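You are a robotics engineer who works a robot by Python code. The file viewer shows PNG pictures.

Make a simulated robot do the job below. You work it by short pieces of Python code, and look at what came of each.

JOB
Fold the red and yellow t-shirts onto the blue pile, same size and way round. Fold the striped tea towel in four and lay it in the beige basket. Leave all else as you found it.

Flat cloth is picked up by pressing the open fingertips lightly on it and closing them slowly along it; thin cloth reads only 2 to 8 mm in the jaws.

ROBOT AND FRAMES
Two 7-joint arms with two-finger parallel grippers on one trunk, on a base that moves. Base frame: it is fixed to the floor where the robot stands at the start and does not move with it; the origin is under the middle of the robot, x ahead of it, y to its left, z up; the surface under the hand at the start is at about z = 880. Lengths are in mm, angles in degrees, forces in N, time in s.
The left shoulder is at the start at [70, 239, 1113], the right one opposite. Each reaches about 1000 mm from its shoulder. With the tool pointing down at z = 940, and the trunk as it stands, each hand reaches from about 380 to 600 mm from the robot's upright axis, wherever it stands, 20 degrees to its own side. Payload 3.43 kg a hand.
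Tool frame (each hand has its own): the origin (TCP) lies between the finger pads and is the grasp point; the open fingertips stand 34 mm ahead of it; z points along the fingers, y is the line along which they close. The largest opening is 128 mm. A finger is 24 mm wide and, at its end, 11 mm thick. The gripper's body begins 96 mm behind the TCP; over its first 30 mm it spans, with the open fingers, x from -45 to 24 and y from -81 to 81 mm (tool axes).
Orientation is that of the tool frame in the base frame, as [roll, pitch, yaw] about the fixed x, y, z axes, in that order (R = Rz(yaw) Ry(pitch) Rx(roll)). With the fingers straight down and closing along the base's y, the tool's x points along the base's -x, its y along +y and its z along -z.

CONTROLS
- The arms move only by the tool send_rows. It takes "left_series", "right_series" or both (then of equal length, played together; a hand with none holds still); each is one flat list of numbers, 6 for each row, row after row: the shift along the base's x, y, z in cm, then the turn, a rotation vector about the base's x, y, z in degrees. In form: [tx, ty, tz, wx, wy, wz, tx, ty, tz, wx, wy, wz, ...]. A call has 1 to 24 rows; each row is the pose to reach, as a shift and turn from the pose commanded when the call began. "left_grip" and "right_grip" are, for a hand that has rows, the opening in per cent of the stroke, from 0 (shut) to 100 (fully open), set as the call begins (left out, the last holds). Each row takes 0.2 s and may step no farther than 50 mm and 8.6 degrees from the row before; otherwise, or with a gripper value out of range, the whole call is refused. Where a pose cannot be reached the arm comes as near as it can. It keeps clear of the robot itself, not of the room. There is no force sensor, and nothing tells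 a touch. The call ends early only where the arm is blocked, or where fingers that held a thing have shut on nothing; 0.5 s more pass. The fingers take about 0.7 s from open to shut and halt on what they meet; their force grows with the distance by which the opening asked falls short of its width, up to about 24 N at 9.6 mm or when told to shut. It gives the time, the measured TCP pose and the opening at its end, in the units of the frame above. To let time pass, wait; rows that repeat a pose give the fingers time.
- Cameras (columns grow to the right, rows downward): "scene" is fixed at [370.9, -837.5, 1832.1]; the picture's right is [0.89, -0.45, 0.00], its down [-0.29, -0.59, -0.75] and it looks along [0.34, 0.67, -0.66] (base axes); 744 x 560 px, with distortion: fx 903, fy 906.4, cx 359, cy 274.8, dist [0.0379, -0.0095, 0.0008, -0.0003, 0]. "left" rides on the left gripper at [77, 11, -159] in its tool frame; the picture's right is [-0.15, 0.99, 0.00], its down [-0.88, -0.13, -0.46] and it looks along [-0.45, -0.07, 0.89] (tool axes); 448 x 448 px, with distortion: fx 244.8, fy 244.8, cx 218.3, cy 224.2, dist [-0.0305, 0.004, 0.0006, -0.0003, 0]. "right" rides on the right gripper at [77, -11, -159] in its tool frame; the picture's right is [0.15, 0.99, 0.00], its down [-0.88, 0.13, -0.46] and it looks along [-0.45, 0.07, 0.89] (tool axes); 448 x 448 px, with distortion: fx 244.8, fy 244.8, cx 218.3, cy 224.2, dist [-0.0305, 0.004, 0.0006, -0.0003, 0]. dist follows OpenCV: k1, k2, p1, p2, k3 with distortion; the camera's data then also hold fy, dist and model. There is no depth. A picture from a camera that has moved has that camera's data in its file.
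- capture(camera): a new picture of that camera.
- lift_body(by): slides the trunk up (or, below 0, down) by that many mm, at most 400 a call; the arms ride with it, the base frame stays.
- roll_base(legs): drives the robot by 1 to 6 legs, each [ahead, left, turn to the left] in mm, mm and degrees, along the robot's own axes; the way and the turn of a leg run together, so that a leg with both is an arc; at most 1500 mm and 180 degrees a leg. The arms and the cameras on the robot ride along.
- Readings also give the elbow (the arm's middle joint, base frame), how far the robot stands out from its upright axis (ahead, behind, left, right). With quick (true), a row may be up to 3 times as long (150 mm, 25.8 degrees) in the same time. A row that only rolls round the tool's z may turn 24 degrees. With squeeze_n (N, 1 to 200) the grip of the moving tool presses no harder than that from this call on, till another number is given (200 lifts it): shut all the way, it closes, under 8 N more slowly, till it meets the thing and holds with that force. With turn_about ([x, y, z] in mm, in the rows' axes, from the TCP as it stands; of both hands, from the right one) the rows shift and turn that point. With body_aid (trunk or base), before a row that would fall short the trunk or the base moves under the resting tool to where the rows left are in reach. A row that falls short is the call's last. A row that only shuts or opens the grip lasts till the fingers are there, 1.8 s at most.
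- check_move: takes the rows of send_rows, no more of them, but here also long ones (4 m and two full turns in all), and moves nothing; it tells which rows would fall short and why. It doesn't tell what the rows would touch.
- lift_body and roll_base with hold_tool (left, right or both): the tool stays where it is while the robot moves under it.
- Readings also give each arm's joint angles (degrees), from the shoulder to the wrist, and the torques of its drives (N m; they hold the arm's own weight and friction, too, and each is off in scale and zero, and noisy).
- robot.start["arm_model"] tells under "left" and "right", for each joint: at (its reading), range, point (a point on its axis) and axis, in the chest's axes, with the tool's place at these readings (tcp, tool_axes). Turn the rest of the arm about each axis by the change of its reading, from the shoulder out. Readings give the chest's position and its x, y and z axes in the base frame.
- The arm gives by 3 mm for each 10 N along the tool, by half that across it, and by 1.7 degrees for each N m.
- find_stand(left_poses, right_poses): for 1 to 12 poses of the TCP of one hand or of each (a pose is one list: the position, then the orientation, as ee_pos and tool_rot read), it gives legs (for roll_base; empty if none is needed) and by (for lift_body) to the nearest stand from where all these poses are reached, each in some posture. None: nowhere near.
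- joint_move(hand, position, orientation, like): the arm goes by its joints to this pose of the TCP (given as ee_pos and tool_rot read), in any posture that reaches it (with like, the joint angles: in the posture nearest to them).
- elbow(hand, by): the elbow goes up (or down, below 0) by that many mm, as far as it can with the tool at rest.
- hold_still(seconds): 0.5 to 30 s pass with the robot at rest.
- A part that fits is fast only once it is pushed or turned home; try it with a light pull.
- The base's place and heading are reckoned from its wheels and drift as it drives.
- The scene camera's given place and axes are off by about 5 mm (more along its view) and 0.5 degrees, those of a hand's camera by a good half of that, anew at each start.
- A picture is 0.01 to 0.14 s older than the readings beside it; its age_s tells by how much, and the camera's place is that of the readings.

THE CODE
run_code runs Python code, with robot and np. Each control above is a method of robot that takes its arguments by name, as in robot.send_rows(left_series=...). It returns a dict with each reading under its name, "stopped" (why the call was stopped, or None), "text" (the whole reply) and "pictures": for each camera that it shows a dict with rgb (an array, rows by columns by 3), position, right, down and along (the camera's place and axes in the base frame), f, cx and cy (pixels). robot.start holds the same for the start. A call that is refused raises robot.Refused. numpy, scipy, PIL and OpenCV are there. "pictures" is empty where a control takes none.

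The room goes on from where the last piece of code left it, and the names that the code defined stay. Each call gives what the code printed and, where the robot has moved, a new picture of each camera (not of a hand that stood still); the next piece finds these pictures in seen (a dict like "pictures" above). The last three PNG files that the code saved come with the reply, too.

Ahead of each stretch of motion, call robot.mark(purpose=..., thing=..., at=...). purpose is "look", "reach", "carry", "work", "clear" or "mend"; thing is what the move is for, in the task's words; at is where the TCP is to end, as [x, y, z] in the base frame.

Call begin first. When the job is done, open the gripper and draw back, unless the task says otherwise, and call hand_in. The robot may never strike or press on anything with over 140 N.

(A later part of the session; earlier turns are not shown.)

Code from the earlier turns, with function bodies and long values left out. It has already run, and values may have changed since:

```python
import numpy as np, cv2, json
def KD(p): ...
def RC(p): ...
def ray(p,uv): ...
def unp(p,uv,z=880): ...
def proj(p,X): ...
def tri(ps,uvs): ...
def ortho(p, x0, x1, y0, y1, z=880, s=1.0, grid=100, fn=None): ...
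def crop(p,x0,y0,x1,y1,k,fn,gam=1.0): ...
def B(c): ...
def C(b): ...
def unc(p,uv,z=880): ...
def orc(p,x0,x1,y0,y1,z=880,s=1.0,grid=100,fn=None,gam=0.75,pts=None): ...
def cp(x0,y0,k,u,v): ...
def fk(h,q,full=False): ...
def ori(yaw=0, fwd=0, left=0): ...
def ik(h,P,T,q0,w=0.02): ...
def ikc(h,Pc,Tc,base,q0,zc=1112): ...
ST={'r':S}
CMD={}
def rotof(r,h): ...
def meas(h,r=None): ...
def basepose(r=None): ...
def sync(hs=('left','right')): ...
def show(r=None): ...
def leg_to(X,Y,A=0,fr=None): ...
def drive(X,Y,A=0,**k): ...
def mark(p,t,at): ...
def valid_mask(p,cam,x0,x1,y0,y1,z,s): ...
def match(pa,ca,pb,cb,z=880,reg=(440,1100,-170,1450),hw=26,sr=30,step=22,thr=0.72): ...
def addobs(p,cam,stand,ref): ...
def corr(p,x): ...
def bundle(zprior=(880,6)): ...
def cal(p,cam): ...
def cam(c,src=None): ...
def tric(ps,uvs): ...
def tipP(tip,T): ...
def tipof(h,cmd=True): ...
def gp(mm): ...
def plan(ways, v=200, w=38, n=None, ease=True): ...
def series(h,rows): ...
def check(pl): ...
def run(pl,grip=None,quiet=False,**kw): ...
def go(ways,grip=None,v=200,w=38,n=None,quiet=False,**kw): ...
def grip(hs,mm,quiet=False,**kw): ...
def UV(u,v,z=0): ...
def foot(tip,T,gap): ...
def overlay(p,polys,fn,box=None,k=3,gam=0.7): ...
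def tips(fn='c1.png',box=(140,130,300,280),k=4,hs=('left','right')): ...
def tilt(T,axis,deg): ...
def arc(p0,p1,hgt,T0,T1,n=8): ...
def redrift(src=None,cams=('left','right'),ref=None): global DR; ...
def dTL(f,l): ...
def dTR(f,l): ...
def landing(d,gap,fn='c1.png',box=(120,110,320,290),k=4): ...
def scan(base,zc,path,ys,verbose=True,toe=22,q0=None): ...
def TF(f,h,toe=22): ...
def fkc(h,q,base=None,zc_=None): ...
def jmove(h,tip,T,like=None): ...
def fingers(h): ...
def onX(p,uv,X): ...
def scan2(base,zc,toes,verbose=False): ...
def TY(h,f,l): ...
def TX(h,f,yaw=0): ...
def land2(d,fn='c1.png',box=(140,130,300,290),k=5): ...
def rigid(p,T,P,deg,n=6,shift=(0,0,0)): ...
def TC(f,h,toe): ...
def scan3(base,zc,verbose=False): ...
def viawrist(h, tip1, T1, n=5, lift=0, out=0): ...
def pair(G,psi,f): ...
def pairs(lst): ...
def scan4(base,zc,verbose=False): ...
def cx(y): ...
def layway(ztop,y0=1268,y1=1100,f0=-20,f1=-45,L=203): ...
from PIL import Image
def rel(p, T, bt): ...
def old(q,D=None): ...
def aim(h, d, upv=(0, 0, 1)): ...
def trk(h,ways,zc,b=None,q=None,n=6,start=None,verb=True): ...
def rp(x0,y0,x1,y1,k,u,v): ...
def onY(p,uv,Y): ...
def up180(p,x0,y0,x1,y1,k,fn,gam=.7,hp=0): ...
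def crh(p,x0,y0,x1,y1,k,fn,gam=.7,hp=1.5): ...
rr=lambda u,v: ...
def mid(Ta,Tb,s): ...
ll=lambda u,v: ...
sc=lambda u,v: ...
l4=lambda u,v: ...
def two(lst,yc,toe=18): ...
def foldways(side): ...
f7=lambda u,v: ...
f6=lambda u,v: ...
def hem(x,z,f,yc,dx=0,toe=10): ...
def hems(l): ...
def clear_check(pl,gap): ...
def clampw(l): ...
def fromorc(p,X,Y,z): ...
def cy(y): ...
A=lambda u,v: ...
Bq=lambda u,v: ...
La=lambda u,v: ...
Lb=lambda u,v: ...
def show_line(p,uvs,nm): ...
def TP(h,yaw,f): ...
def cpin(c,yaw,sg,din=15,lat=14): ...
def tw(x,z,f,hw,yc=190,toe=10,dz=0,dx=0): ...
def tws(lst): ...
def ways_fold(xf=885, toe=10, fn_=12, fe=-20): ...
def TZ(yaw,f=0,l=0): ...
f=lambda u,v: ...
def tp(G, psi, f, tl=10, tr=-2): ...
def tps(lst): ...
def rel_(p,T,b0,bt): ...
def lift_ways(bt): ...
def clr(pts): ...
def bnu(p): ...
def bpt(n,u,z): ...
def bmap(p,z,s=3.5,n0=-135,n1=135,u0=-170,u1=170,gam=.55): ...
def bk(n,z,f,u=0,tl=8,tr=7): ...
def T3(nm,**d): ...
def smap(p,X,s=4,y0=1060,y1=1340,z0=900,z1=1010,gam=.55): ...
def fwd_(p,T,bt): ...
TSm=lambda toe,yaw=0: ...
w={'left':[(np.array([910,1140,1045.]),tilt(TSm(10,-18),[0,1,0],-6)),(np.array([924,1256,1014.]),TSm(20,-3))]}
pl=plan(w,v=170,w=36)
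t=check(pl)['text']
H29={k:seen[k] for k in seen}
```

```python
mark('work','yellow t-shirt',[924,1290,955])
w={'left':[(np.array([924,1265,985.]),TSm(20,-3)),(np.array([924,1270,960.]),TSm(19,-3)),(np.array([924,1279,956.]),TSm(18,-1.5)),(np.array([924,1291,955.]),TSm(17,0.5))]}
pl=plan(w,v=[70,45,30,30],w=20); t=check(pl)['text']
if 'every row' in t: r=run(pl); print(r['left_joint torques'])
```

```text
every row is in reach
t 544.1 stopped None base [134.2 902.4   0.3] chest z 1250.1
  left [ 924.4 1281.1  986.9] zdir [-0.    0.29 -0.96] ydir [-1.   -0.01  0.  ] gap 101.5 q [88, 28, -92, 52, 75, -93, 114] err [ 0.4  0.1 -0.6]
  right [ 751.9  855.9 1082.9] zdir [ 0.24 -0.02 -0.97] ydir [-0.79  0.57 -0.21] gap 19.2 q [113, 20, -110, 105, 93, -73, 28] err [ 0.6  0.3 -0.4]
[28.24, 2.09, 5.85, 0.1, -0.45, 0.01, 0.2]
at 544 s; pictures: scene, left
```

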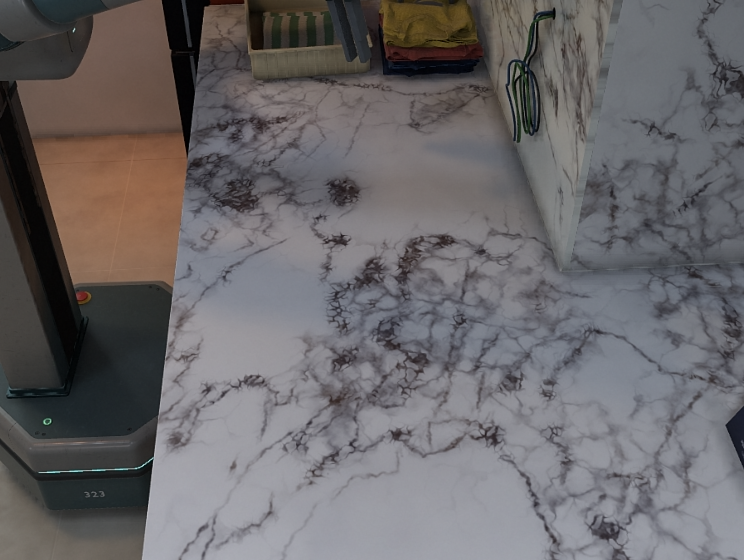

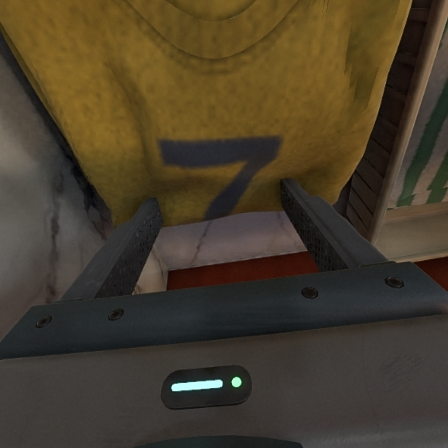

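```python
H30={k:seen[k] for k in seen}
a=[np.array(Image.fromarray(d['scene']['rgb'][0:85,370:495]).resize((875,595),Image.BICUBIC)) for d in (H29,H30)]
Image.fromarray((255*(np.hstack(a)/255.)**.6).astype(np.uint8)).save('c1.png')
orc(cam('left'),790,1060,1130,1370,z=962,s=4,grid=25,fn='c2.png',gam=.6)
```

```text
at 544 s; pictures: c1.png, c2.png
```

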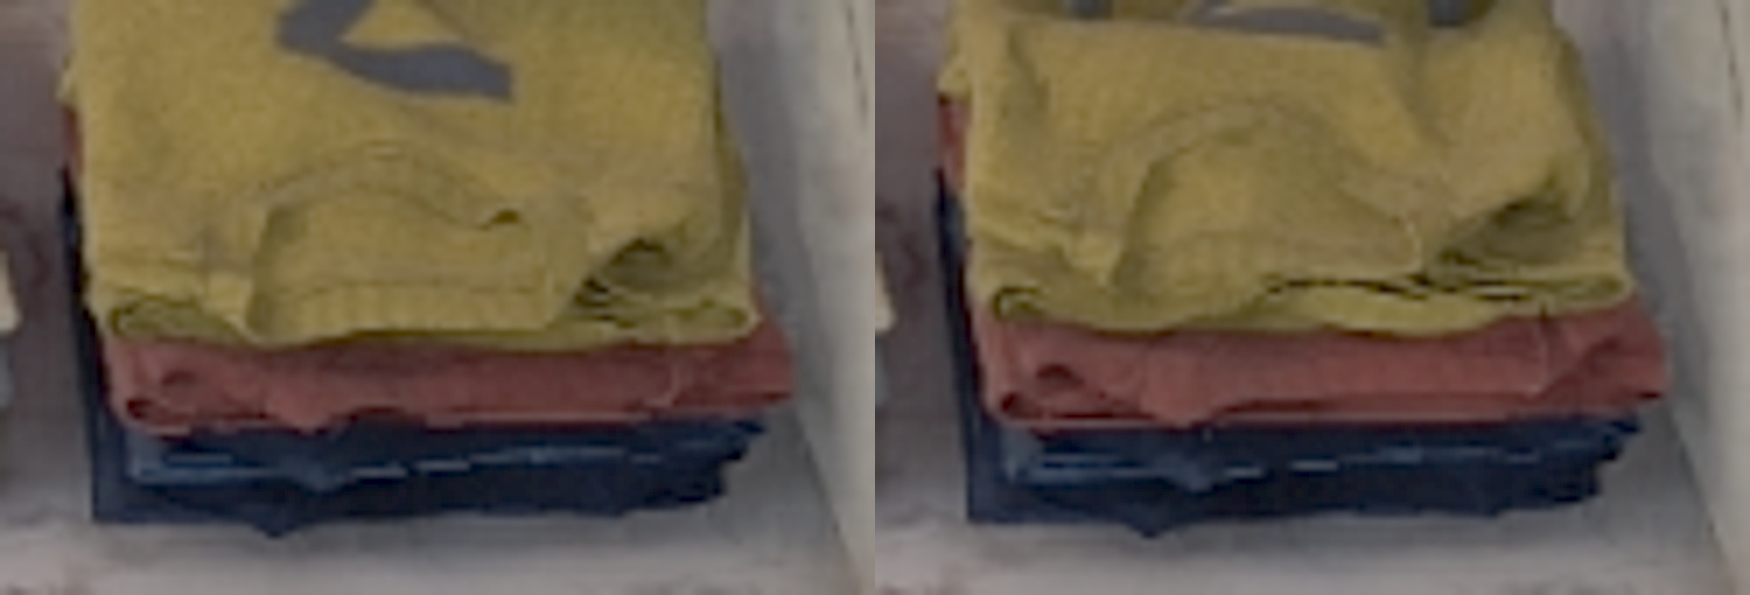

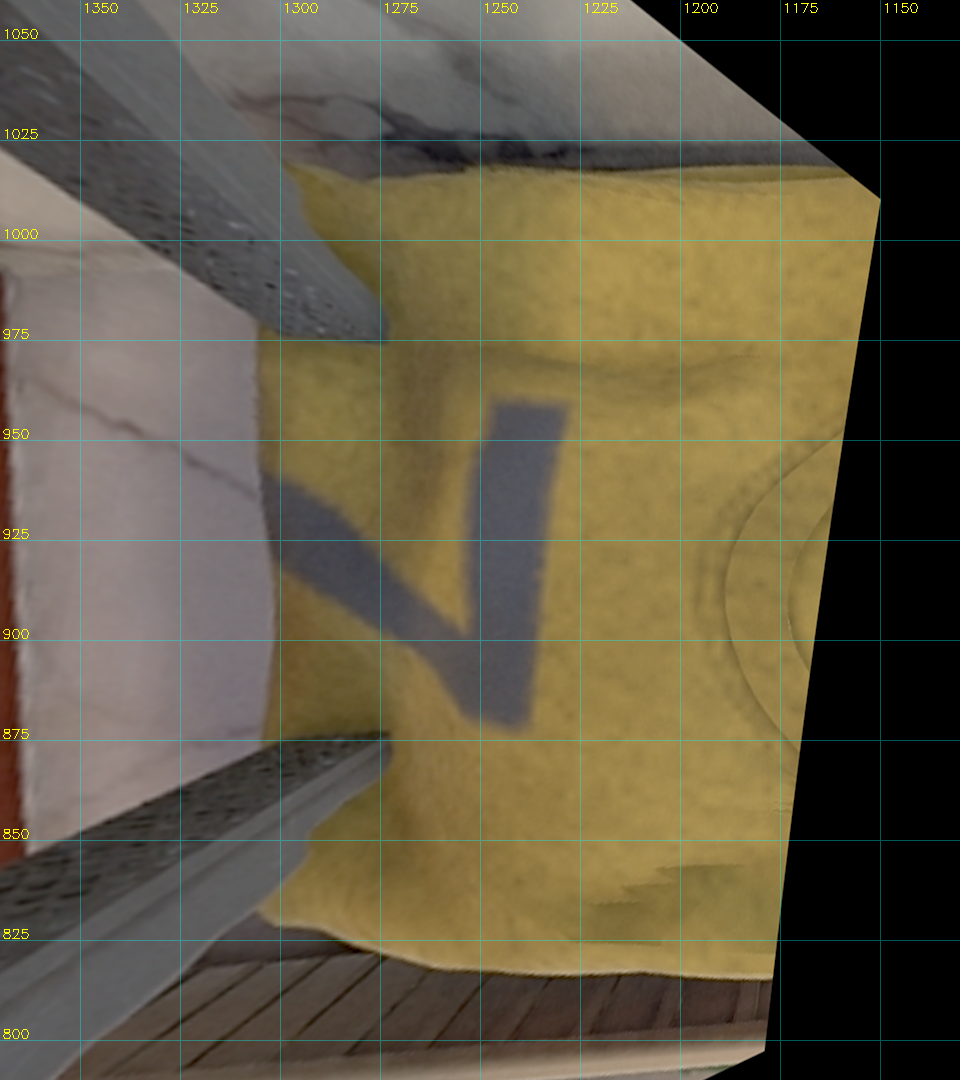

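```python
mark('clear','yellow t-shirt',[730,1290,1030])
w={'left':[(np.array([924,1289,1005.]),TSm(17,0.5)),(np.array([860,1285,1035.]),tilt(TSm(15,0),[0,1,0],-10)),(np.array([735,1290,1030.]),tilt(TSm(14,0),[0,1,0],-30))]}
q,e=trk('left',w['left'],1250); print(e)
pl=plan(w,v=[70,140,160],w=30); t=check(pl)['text']
q=np.array(ST['r']['left_joint angles'])
```

```text
left [ 924. 1289. 1005.] [ 91.  26. -91.  49.  76. -97. 112.] 0.0 0.0 elbow [ 601. 1307. 1260.]
left [ 860. 1285. 1035.] [ 93.  43. -89.  84.  74. -96. 131.] 0.0 0.0 elbow [ 540. 1410. 1269.]
left [ 735. 1290. 1030.] [ 89.  63. -88. 127.  58. -91. 157.] 0.0 0.0 elbow [ 425. 1511. 1248.]
0.0030501711431903857
every row is in reach
at 545 s; pictures: scene
```

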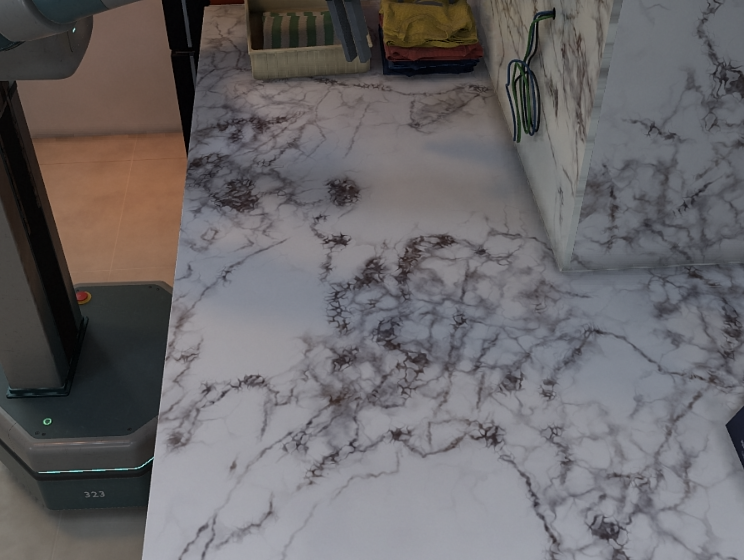

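```python
w={'left':[(np.array([924,1289,1003.]),TSm(17,0.5)),(np.array([885,1225,1040.]),tilt(TSm(24,-8),[0,1,0],-6)),(np.array([812,1150,1040.]),tilt(TSm(32,-20),[0,1,0],-16))]}
q,e=trk('left',w['left'],1250); print(e)
p,T=w['left'][-1]; print('wrist',(p-270*T[:,2]).round(),'cam',(p-193*T[:,2]+77*T[:,0]).round(),'right wrist',(tipof('right')-270*CMD['right'][1][:,2]).round())
```

```text
left [ 924. 1289. 1003.] [ 91.  26. -92.  49.  76. -97. 112.] 0.0 0.0 elbow [ 601. 1307. 1259.]
left [ 885. 1225. 1040.] [  95.   31.  -93.   77.   71. -101.  127.] 0.0 0.0 elbow [ 587. 1335. 1280.]
left [ 812. 1150. 1040.] [  95.   30.  -97.  107.   60. -108.  147.] 0.0 0.0 elbow [ 588. 1332. 1280.]
0.002380295786795752
wrist [ 702. 1016. 1247.] cam [ 723.  993. 1142.] right wrist [ 695.  861. 1312.]
at 545 s; pictures: none, as the robot has not moved
```

```python
w['left'][-1]=(np.array([812,1172,1040.]),w['left'][-1][1]); w['left'][1]=(np.array([890,1235,1040.]),w['left'][1][1])
mark('clear','yellow t-shirt',[812,1172,1040])
pl=plan(w,v=[70,140,150],w=30); t=check(pl)['text']
if 'every row' in t: r=run(pl); print(C(np.array(r['left_elbow'])))
```

```text
every row is in reach
t 547.1 stopped None base [134.2 902.4   0.3] chest z 1251.2
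  left [ 798.4 1156.4 1065.8] zdir [ 0.41  0.5  -0.76] ydir [-0.9   0.34 -0.26] gap 101.5 q [96, 33, -98, 109, 60, -107, 147] err [ 0.2  1.3 -0.2]
  right [ 751.9  855.9 1083. ] zdir [ 0.24 -0.02 -0.97] ydir [-0.79  0.57 -0.21] gap 19.2 q [113, 20, -110, 105, 93, -73, 28] err [ 0.6  0.3 -0.3]
[ 578.65997531 1353.70478058 1284.        ]
at 547 s; pictures: scene, left
```

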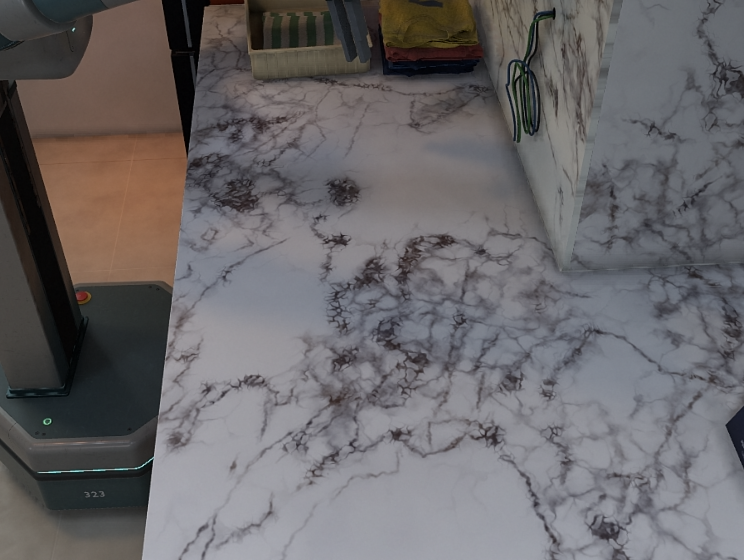

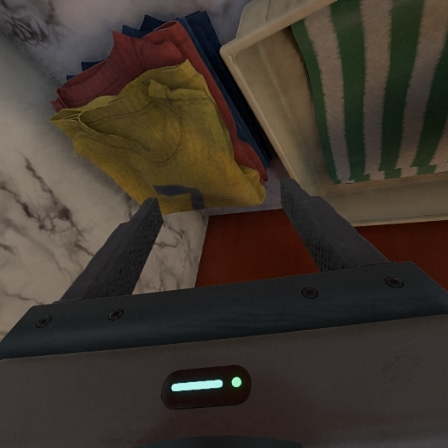

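```python
H31={k:seen[k] for k in seen}
a=[np.array(Image.fromarray(d['scene']['rgb'][0:85,370:495]).resize((875,595),Image.BICUBIC)) for d in (H29,H31)]
Image.fromarray((255*(np.hstack(a)/255.)**.6).astype(np.uint8)).save('c1.png')
Image.fromarray(smap(cam('left'),826)).save('c2.png')
crh(cam('left'),60,80,300,290,5,'c3.png',hp=.6,gam=.6)
```

```text
at 547 s; pictures: c1.png, c2.png, c3.png
```

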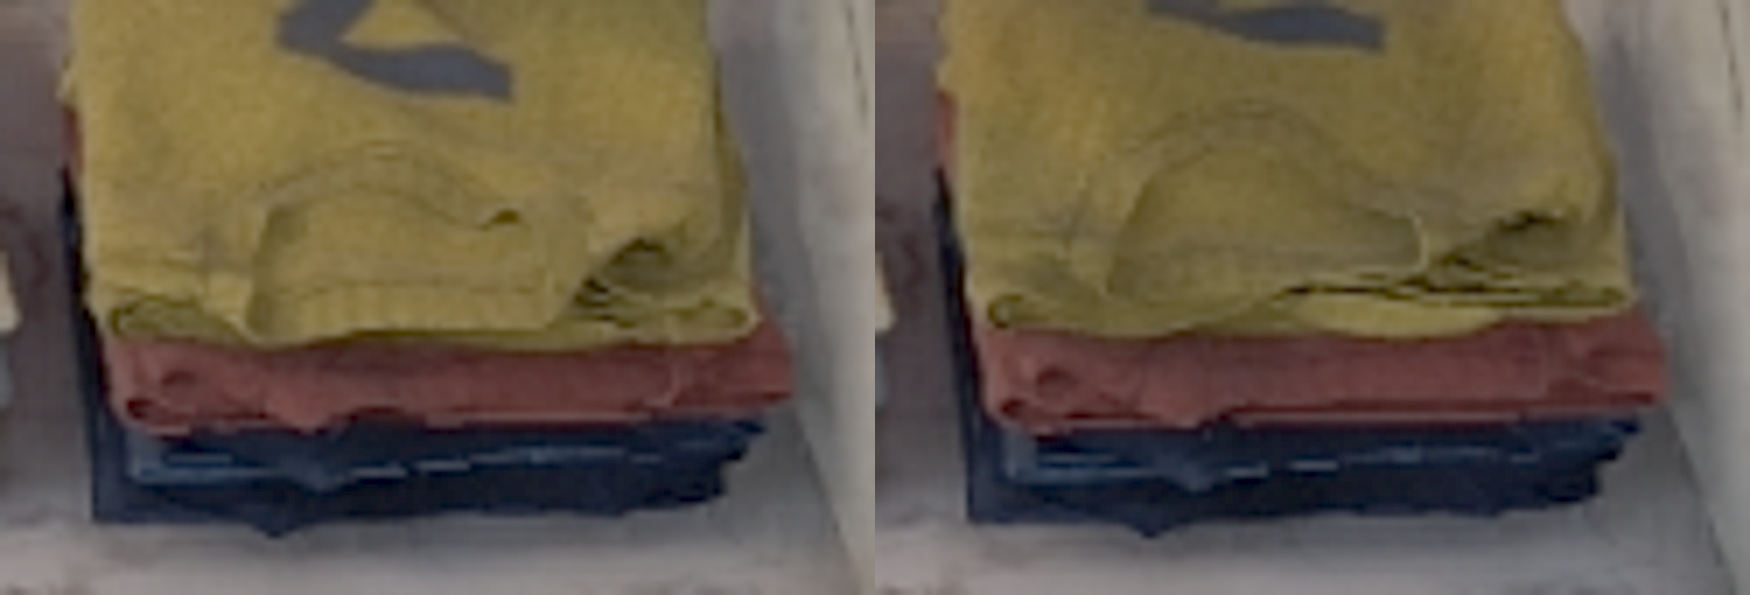

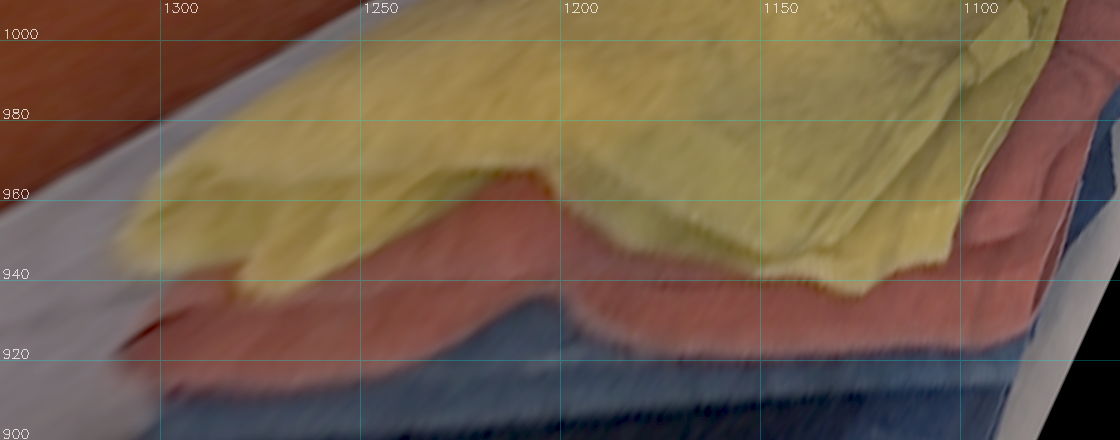

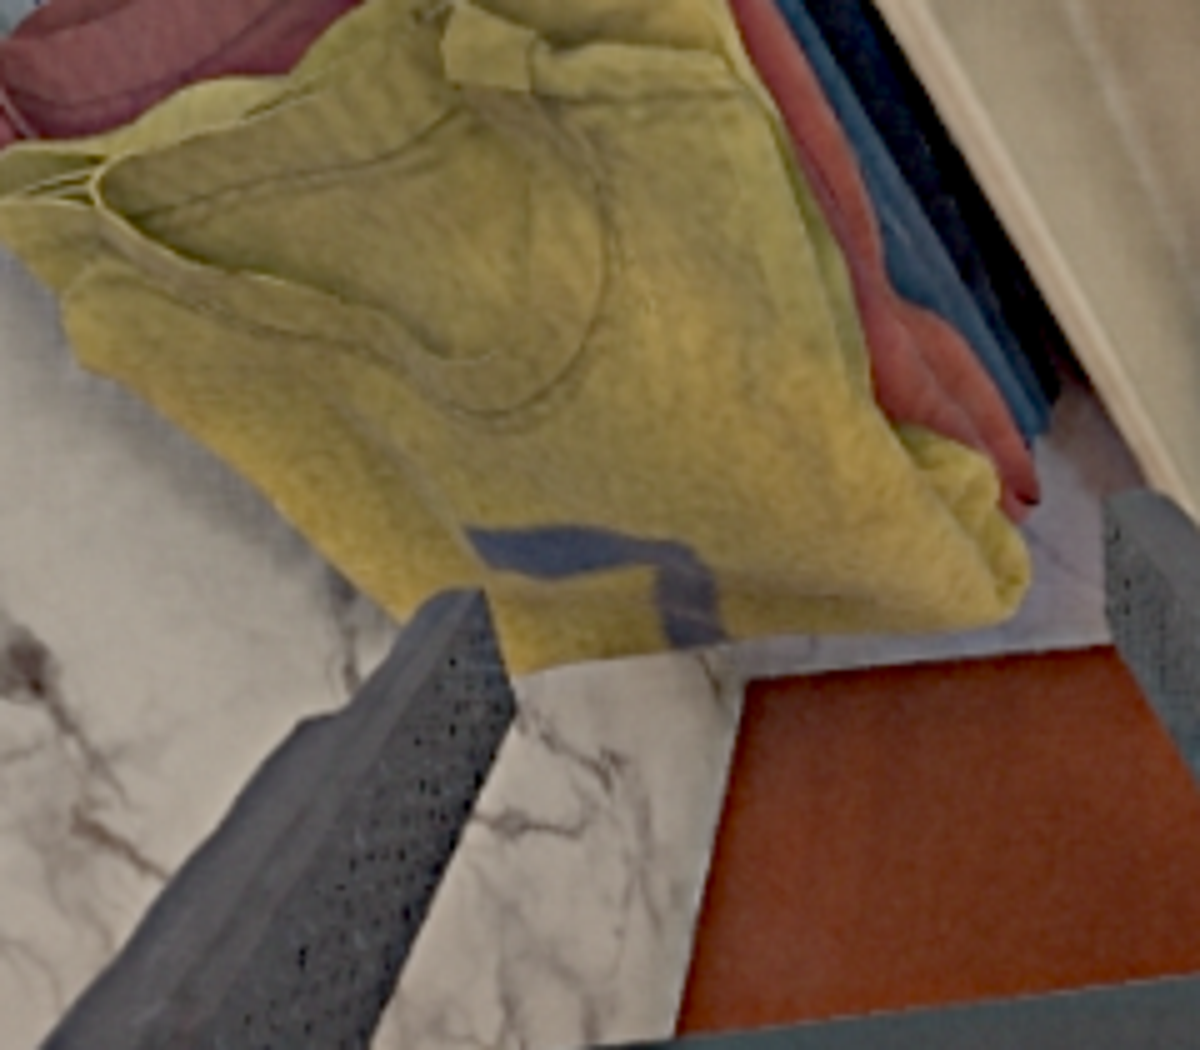

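```python
pl_=cam('left'); 
# bring scene camera into the present frame with fixed marks seen by both
S=lambda u,v: cp(370,0,7,u-875,v); L=lambda u,v: cp(60,80,5,u,v)
crh(pl_,40,0,280,140,6,'c1.png',hp=.6,gam=.6)
ps=cam('scene')
print('rim',tric([ps,pl_],[(372,45),(221,47)]))
print('red collar',tric([ps,pl_],[S(1190,428),(113,31)]))
print('bar far',tric([ps,pl_],[S(1383,52),L(463,527)]))
print('bar near',tric([ps,pl_],[S(1148,8),L(690,545)]))
print('neck low',tric([ps,pl_],[S(1250,103),L(500,428)]))
for nm,uv,z in [('hem near corner',(187,59),944),('hem mid',(146,70),940),('hem far corner',(50,119),952),('fold near',(266,196),955),('fold mid',(200,209),968),('red fold',(267,179),925),('red corner',(179,20),925),('blue corner',(205,10),885)]:
    print(nm,unc(pl_,uv,z).round(0))
```

```text
rim (array([ 797.4, 1106.5,  945.9]), [array([-0.7,  0.5]), array([-1.7,  1.8])])
red collar (array([ 883.9, 1067.1,  928.6]), [array([-0.4,  0.5]), array([-0.7,  1.4])])
bar far (array([ 955.9, 1217.5,  973.5]), [array([-0.,  0.]), array([0., 0.])])
bar near (array([ 883.6, 1226.6,  984.7]), [array([-0.1,  0.4]), array([-0.2,  0.6])])
neck low (array([ 911.6, 1182.4,  975.2]), [array([ 0. , -0.1]), array([ 0.1, -0.2])])
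hem near corner [ 827. 1104.  944.]
hem mid [ 871. 1100.  940.]
hem far corner [1017. 1096.  952.]
fold near [ 823. 1304.  955.]
fold mid [ 930. 1301.  968.]
red fold [ 824. 1305.  925.]
red corner [ 826. 1084.  925.]
blue corner [ 820. 1099.  885.]
at 547 s; pictures: c1.png
```

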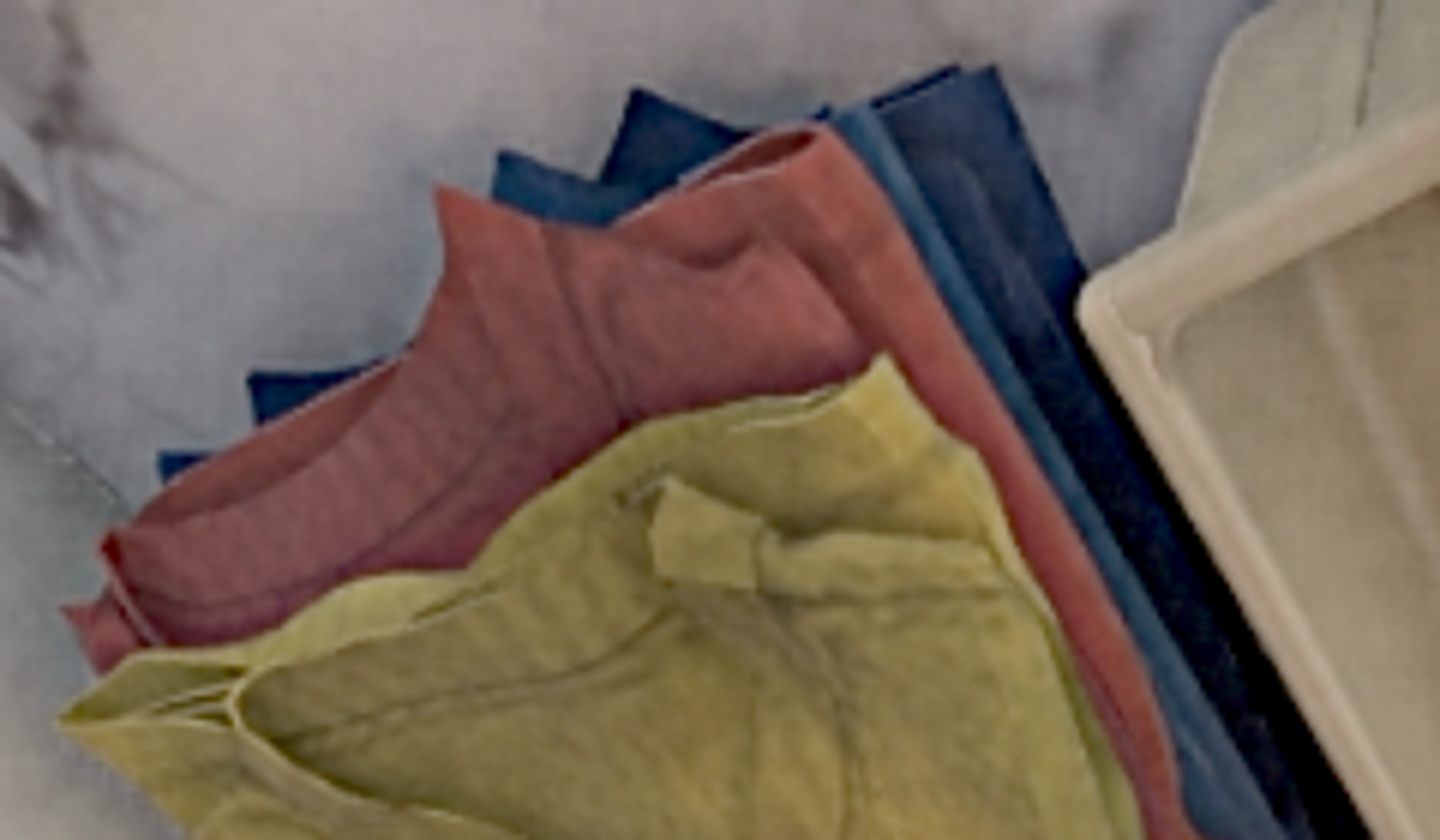

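```python
orc(cam('left'),800,1050,1050,1200,z=949,s=5,grid=25,fn='c1.png',gam=.55)
print('far shoulder',tric([ps,pl_],[S(1600,205),L(75,362)]),tric([ps,pl_],[S(1535,215),L(100,265)]))
print('far hem',tric([ps,pl_],[S(1635,298),(50,120)]))
print('near hem',tric([ps,pl_],[S(988,318),(187.5,58.5)]))
print('collar far',tric([ps,pl_],[S(1422,262),(78.5,116)]))
```

```text
far shoulder (array([1013.2, 1133.2,  966.8]), [array([ 0.6, -1.6]), array([ 0.6, -2.7])]) (array([ 989.6, 1120.9,  963. ]), [array([-0.8,  1.8]), array([-0.9,  3.2])])
far hem (array([1018.6, 1096.7,  951.8]), [array([ 0., -0.]), array([ 0.1, -0.1])])
near hem (array([ 826.3, 1103.7,  946.6]), [array([-0.5,  0.4]), array([-1. ,  1.4])])
collar far (array([ 955.5, 1099.4,  964.9]), [array([ 0.3, -0.5]), array([ 0.4, -1.1])])
at 547 s; pictures: c1.png
```

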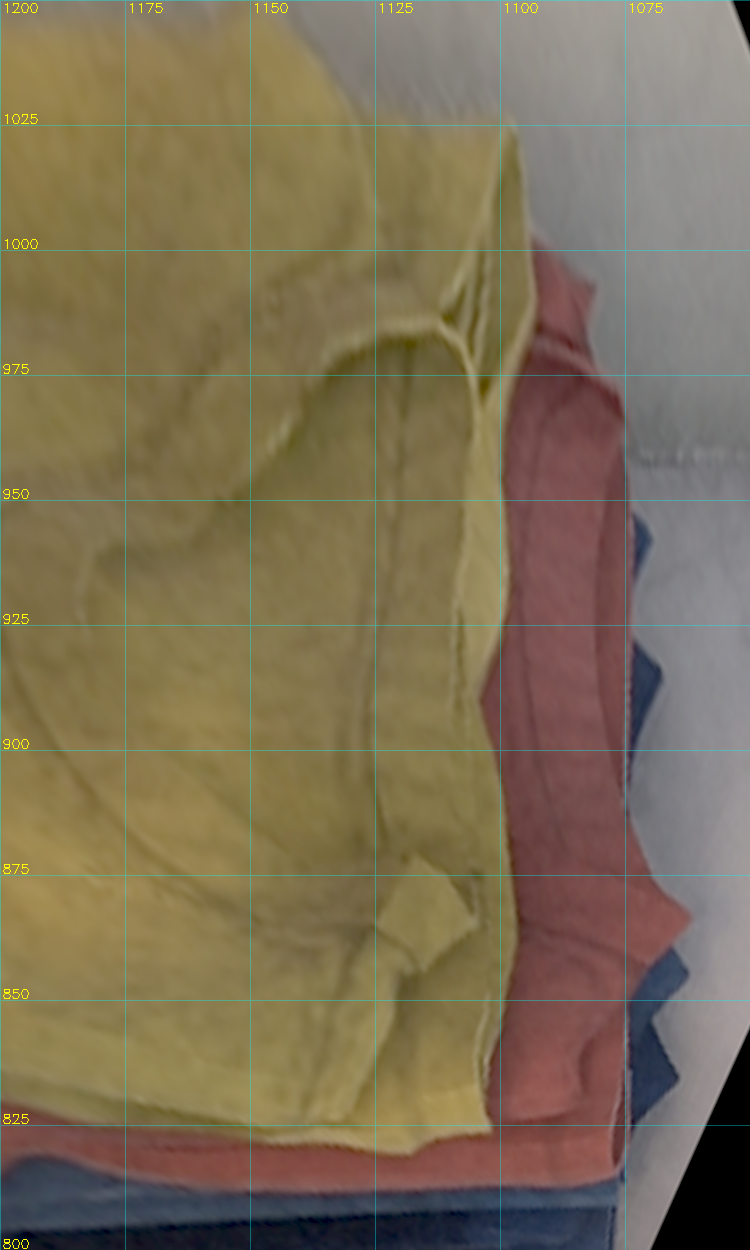

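```python
TH=TSm(-8,-2); gH=np.array([910,1106,932.])
w={'left':[(np.array([875,1128,1025.]),tilt(TSm(10,-9),[0,1,0],-7)),(gH+[0,1,48],TH)]}
q,e=trk('left',w['left']+[(gH,TH),(gH+[0,-22,0],TH)],1250); print(e)
pl=plan(w,v=130,w=32); t=check(pl)['text']
mark('reach','yellow t-shirt',gH)
if 'every row' in t and e<1: r=run(pl,grip=128); print(C(np.array(r['left_elbow'])))
```

```text
Traceback (most recent call last):
  File "code338", line 3, in <module>
    q,e=trk('left',w['left']+[(gH,TH),(gH+[0,-22,0],TH)],1250); print(e)
        ~~~^^^^^^^^^^^^^^^^^^^^^^^^^^^^^^^^^^^^^^^^^^^^^^^^^^^
  File "code135", line 3, in trk
    b=basepose() if b is None else b; q=np.array(ST['r'][h+'_joint angles'] if q is None else q,float)
      ~~~~~~~~^^
  File "code8", line 8, in basepose
    r=r or ST['r']; x,y,a=r['robot x, y, heading']; c=C([x,y,0]); return np.array([c[0],c[1],a-TH])
                                                                         ~~~~~~~~^^^^^^^^^^^^^^^^^^
ValueError: setting an array element with a sequence. The requested array has an inhomogeneous shape after 1 dimensions. The detected shape was (3,) + inhomogeneous part.
at 547 s; pictures: none, as the robot has not moved
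```

```python
H32={k:seen[k] for k in seen}
land2({'left':(gH+[0,0,17],TH,127)},box=(90,110,350,280),k=6)
orc(cam('left'),800,1050,1040,1190,z=950,s=5,grid=25,fn='c2.png',gam=.55)
```

```text
at 547 s; pictures: c1.png, c2.png
```

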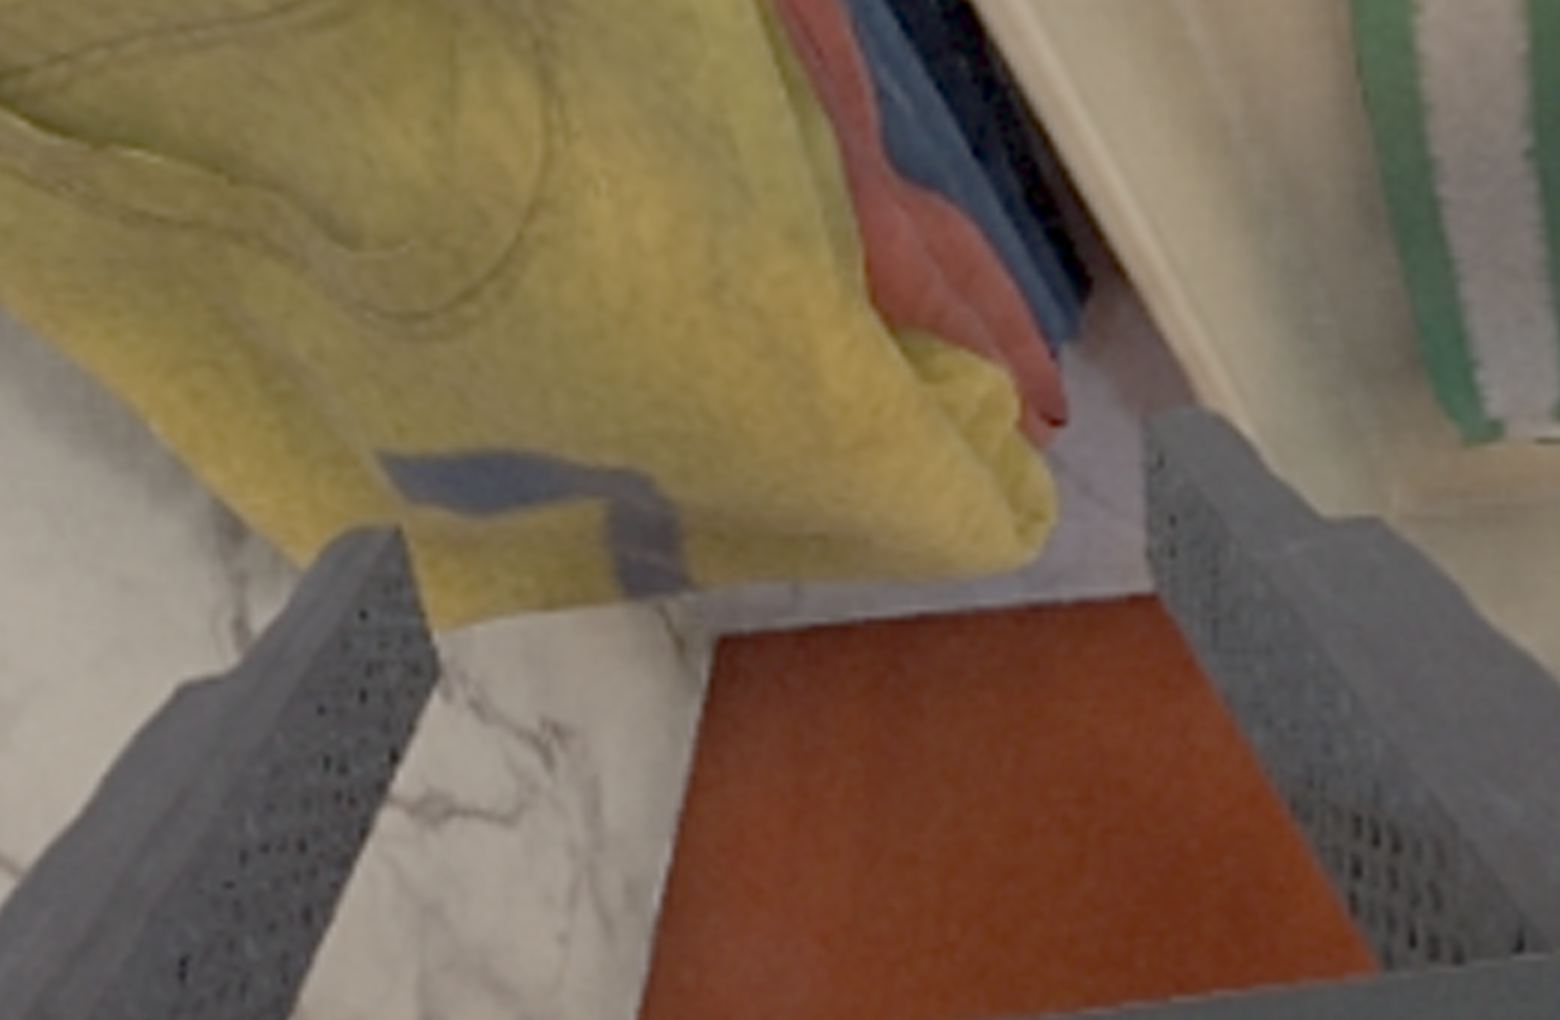

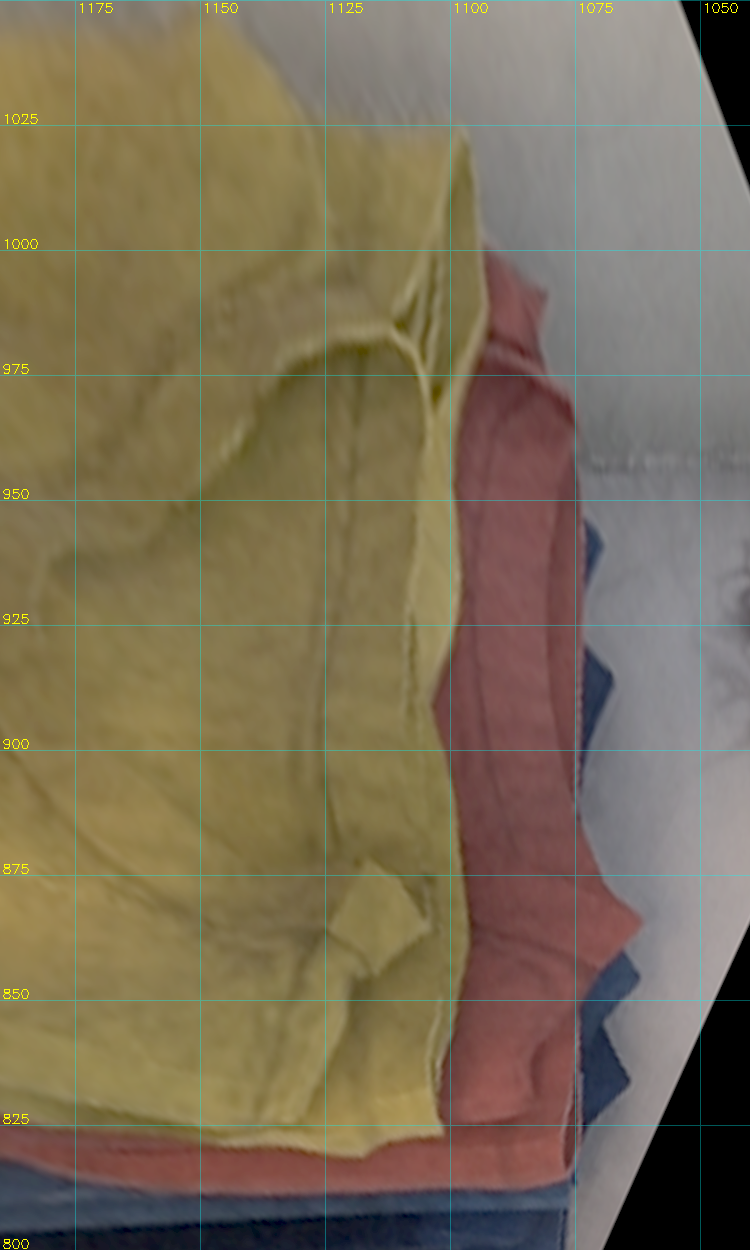

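```python
Th_=TH; TH=float(np.degrees(np.arctan2(*B([1.,0,0])[[1,0]]))); print(TH,basepose())
w={'left':[(np.array([875,1128,1025.]),tilt(TSm(10,-9),[0,1,0],-7)),(gH+[0,1,48],Th_)]}
q,e=trk('left',w['left']+[(gH,Th_),(gH+[0,-22,0],Th_)],1250); print(e)
pl=plan(w,v=130,w=32); t=check(pl)['text']
mark('reach','yellow t-shirt',gH)
if 'every row' in t and e<1 and abs(TH+21.8)<.1: r=run(pl,grip=128); print(C(np.array(r['left_elbow'])))
```

```text
-21.8 [134.1870802  902.36462558   0.3       ]
left [ 875. 1128. 1025.] [ 92.  28. -87.  79.  78. -96. 131.] 0.0 0.0 elbow [ 595. 1319. 1264.]
left [ 910. 1107.  980.] [ 85.  24. -80.  56.  89. -91. 119.] 0.0 0.0 elbow [ 607. 1290. 1225.]
left [ 910. 1106.  932.] [ 82.  24. -81.  55.  88. -87. 118.] 0.0 0.0 elbow [ 605. 1287. 1200.]
left [ 910. 1084.  932.] [ 82.  22. -81.  55.  87. -87. 120.] 0.0 0.0 elbow [ 610. 1274. 1199.]
0.0017374671862346825
every row is in reach
t 549.2 stopped None base [134.2 902.4   0.3] chest z 1250.6
  left [ 910.5 1112.3 1013.6] zdir [-0.01 -0.14 -0.99] ydir [-1.    0.04  0.  ] gap 127.5 q [86, 25, -80, 58, 89, -91, 121] err [ 0.4  0.6 -0.1]
  right [ 751.5  856.  1083.2] zdir [ 0.24 -0.02 -0.97] ydir [-0.79  0.57 -0.21] gap 19.2 q [113, 20, -110, 105, 93, -73, 28] err [ 0.3  0.3 -0.1]
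[ 606.32721025 1297.99549849 1226.        ]
at 549 s; pictures: scene, left
```

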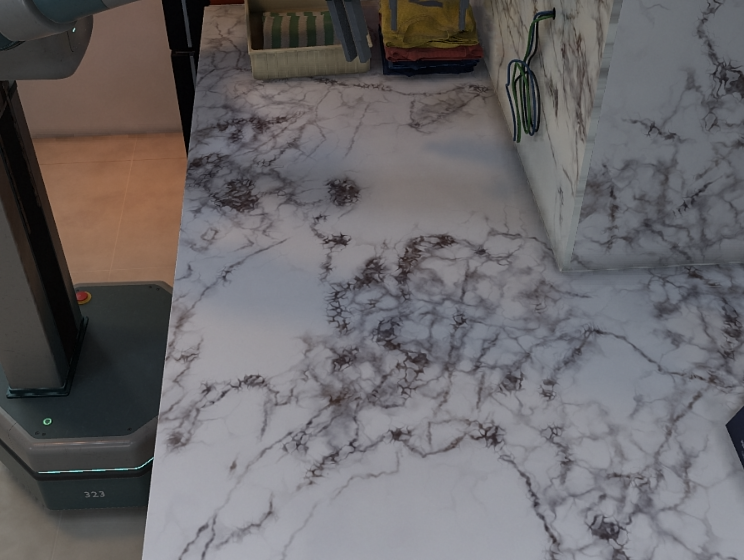

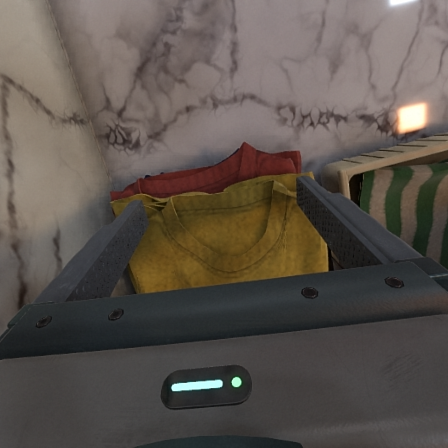

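```python
H32={k:seen[k] for k in seen}
land2({'left':(gH+[0,0,16],Th_,127)},box=(90,120,350,280),k=6)
orc(cam('left'),800,1050,1040,1190,z=950,s=5,grid=25,fn='c2.png',gam=.55)
```

```text
at 549 s; pictures: c1.png, c2.png
```

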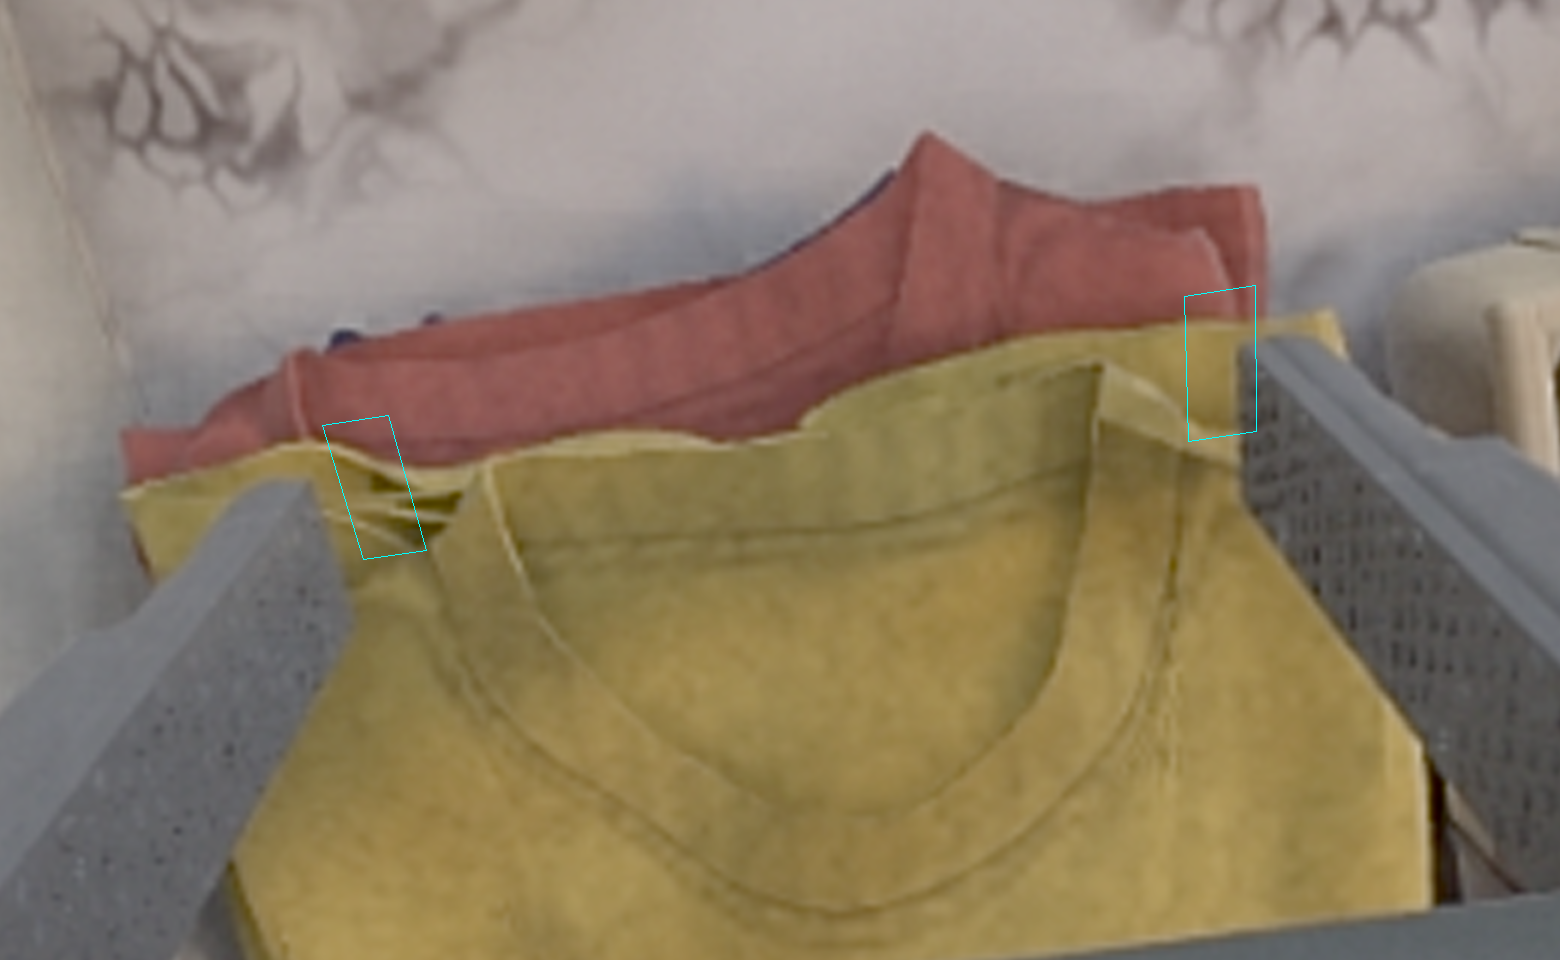

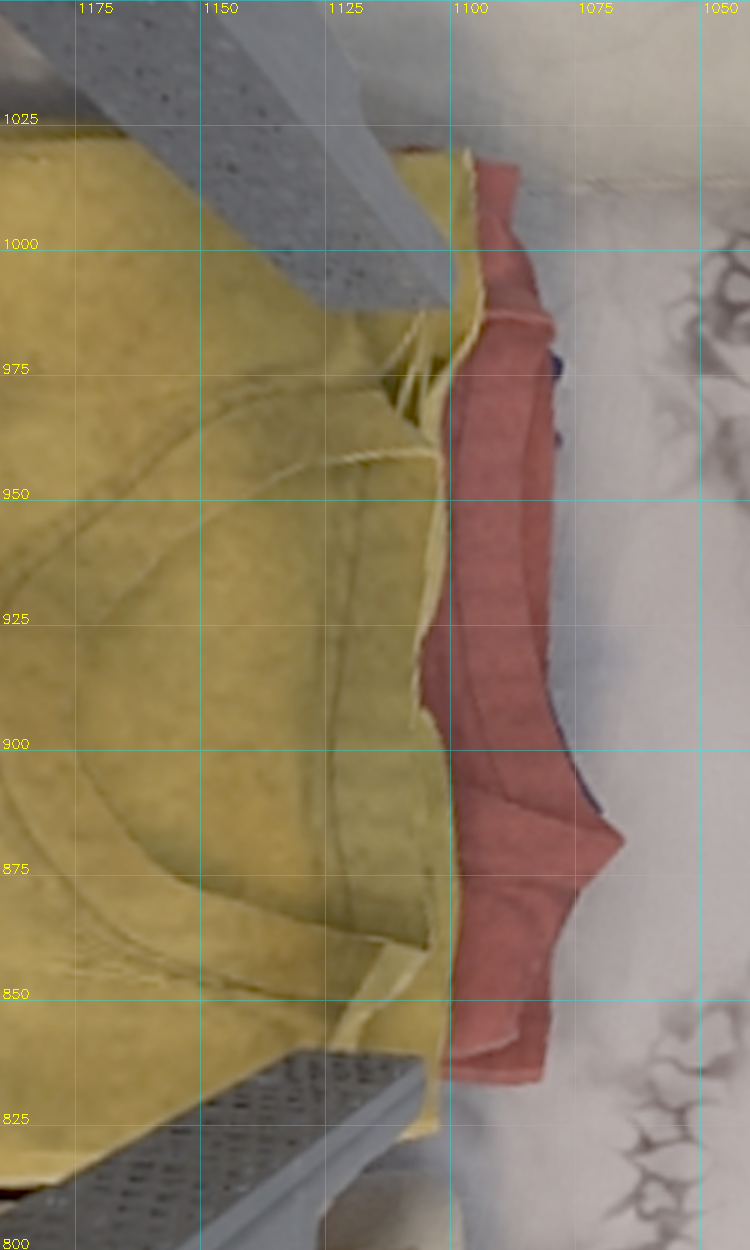

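```python
gH=np.array([911,1106,931.])
mark('work','yellow t-shirt',gH+[0,-21,0])
w={'left':[(gH+[0,0,14],Th_),(gH,Th_),(gH+[0,-8,-1],Th_),(gH+[0,-21,-1],Th_)]}
r=go(w,v=[70,40,25,28]); print(r['left_joint torques'])
```

```text
t 551.4 stopped None base [134.2 902.4   0.3] chest z 1249.1
  left [ 912.2 1091.5  968.5] zdir [-0.01 -0.13 -0.99] ydir [-1.    0.04  0.01] gap 127.6 q [83, 22, -82, 56, 88, -87, 121] err [1.  1.8 4.8]
  right [ 751.5  855.9 1083. ] zdir [ 0.24 -0.02 -0.97] ydir [-0.79  0.57 -0.21] gap 19.2 q [113, 20, -110, 105, 94, -73, 28] err [ 0.2  0.2 -0.3]
[21.9, -0.55, 4.37, 1.91, 0.45, 0.64, 0.22]
at 551 s; pictures: scene, left
```

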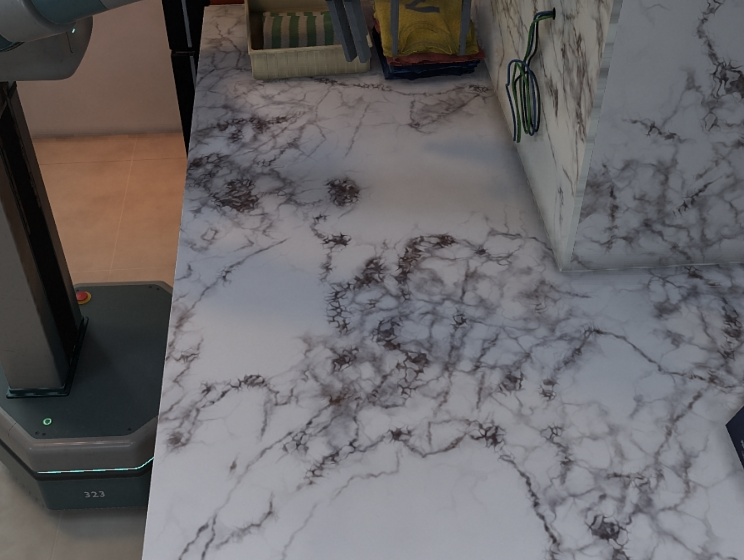

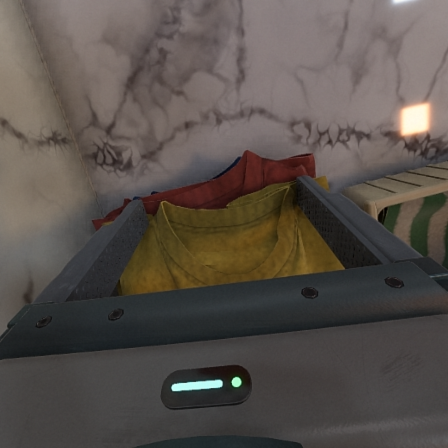

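```python
H33={k:seen[k] for k in seen}
a=[np.array(Image.fromarray(d['scene']['rgb'][0:85,370:495]).resize((875,595),Image.BICUBIC)) for d in (H31,H33)]
Image.fromarray((255*(np.hstack(a)/255.)**.6).astype(np.uint8)).save('c1.png')
Image.fromarray(np.hstack([orc(cam('left',d),800,1050,1040,1190,z=935,s=4,grid=25,gam=.55) for d in (H32,H33)])).save('c2.png')
```

```text
at 551 s; pictures: c1.png, c2.png
```

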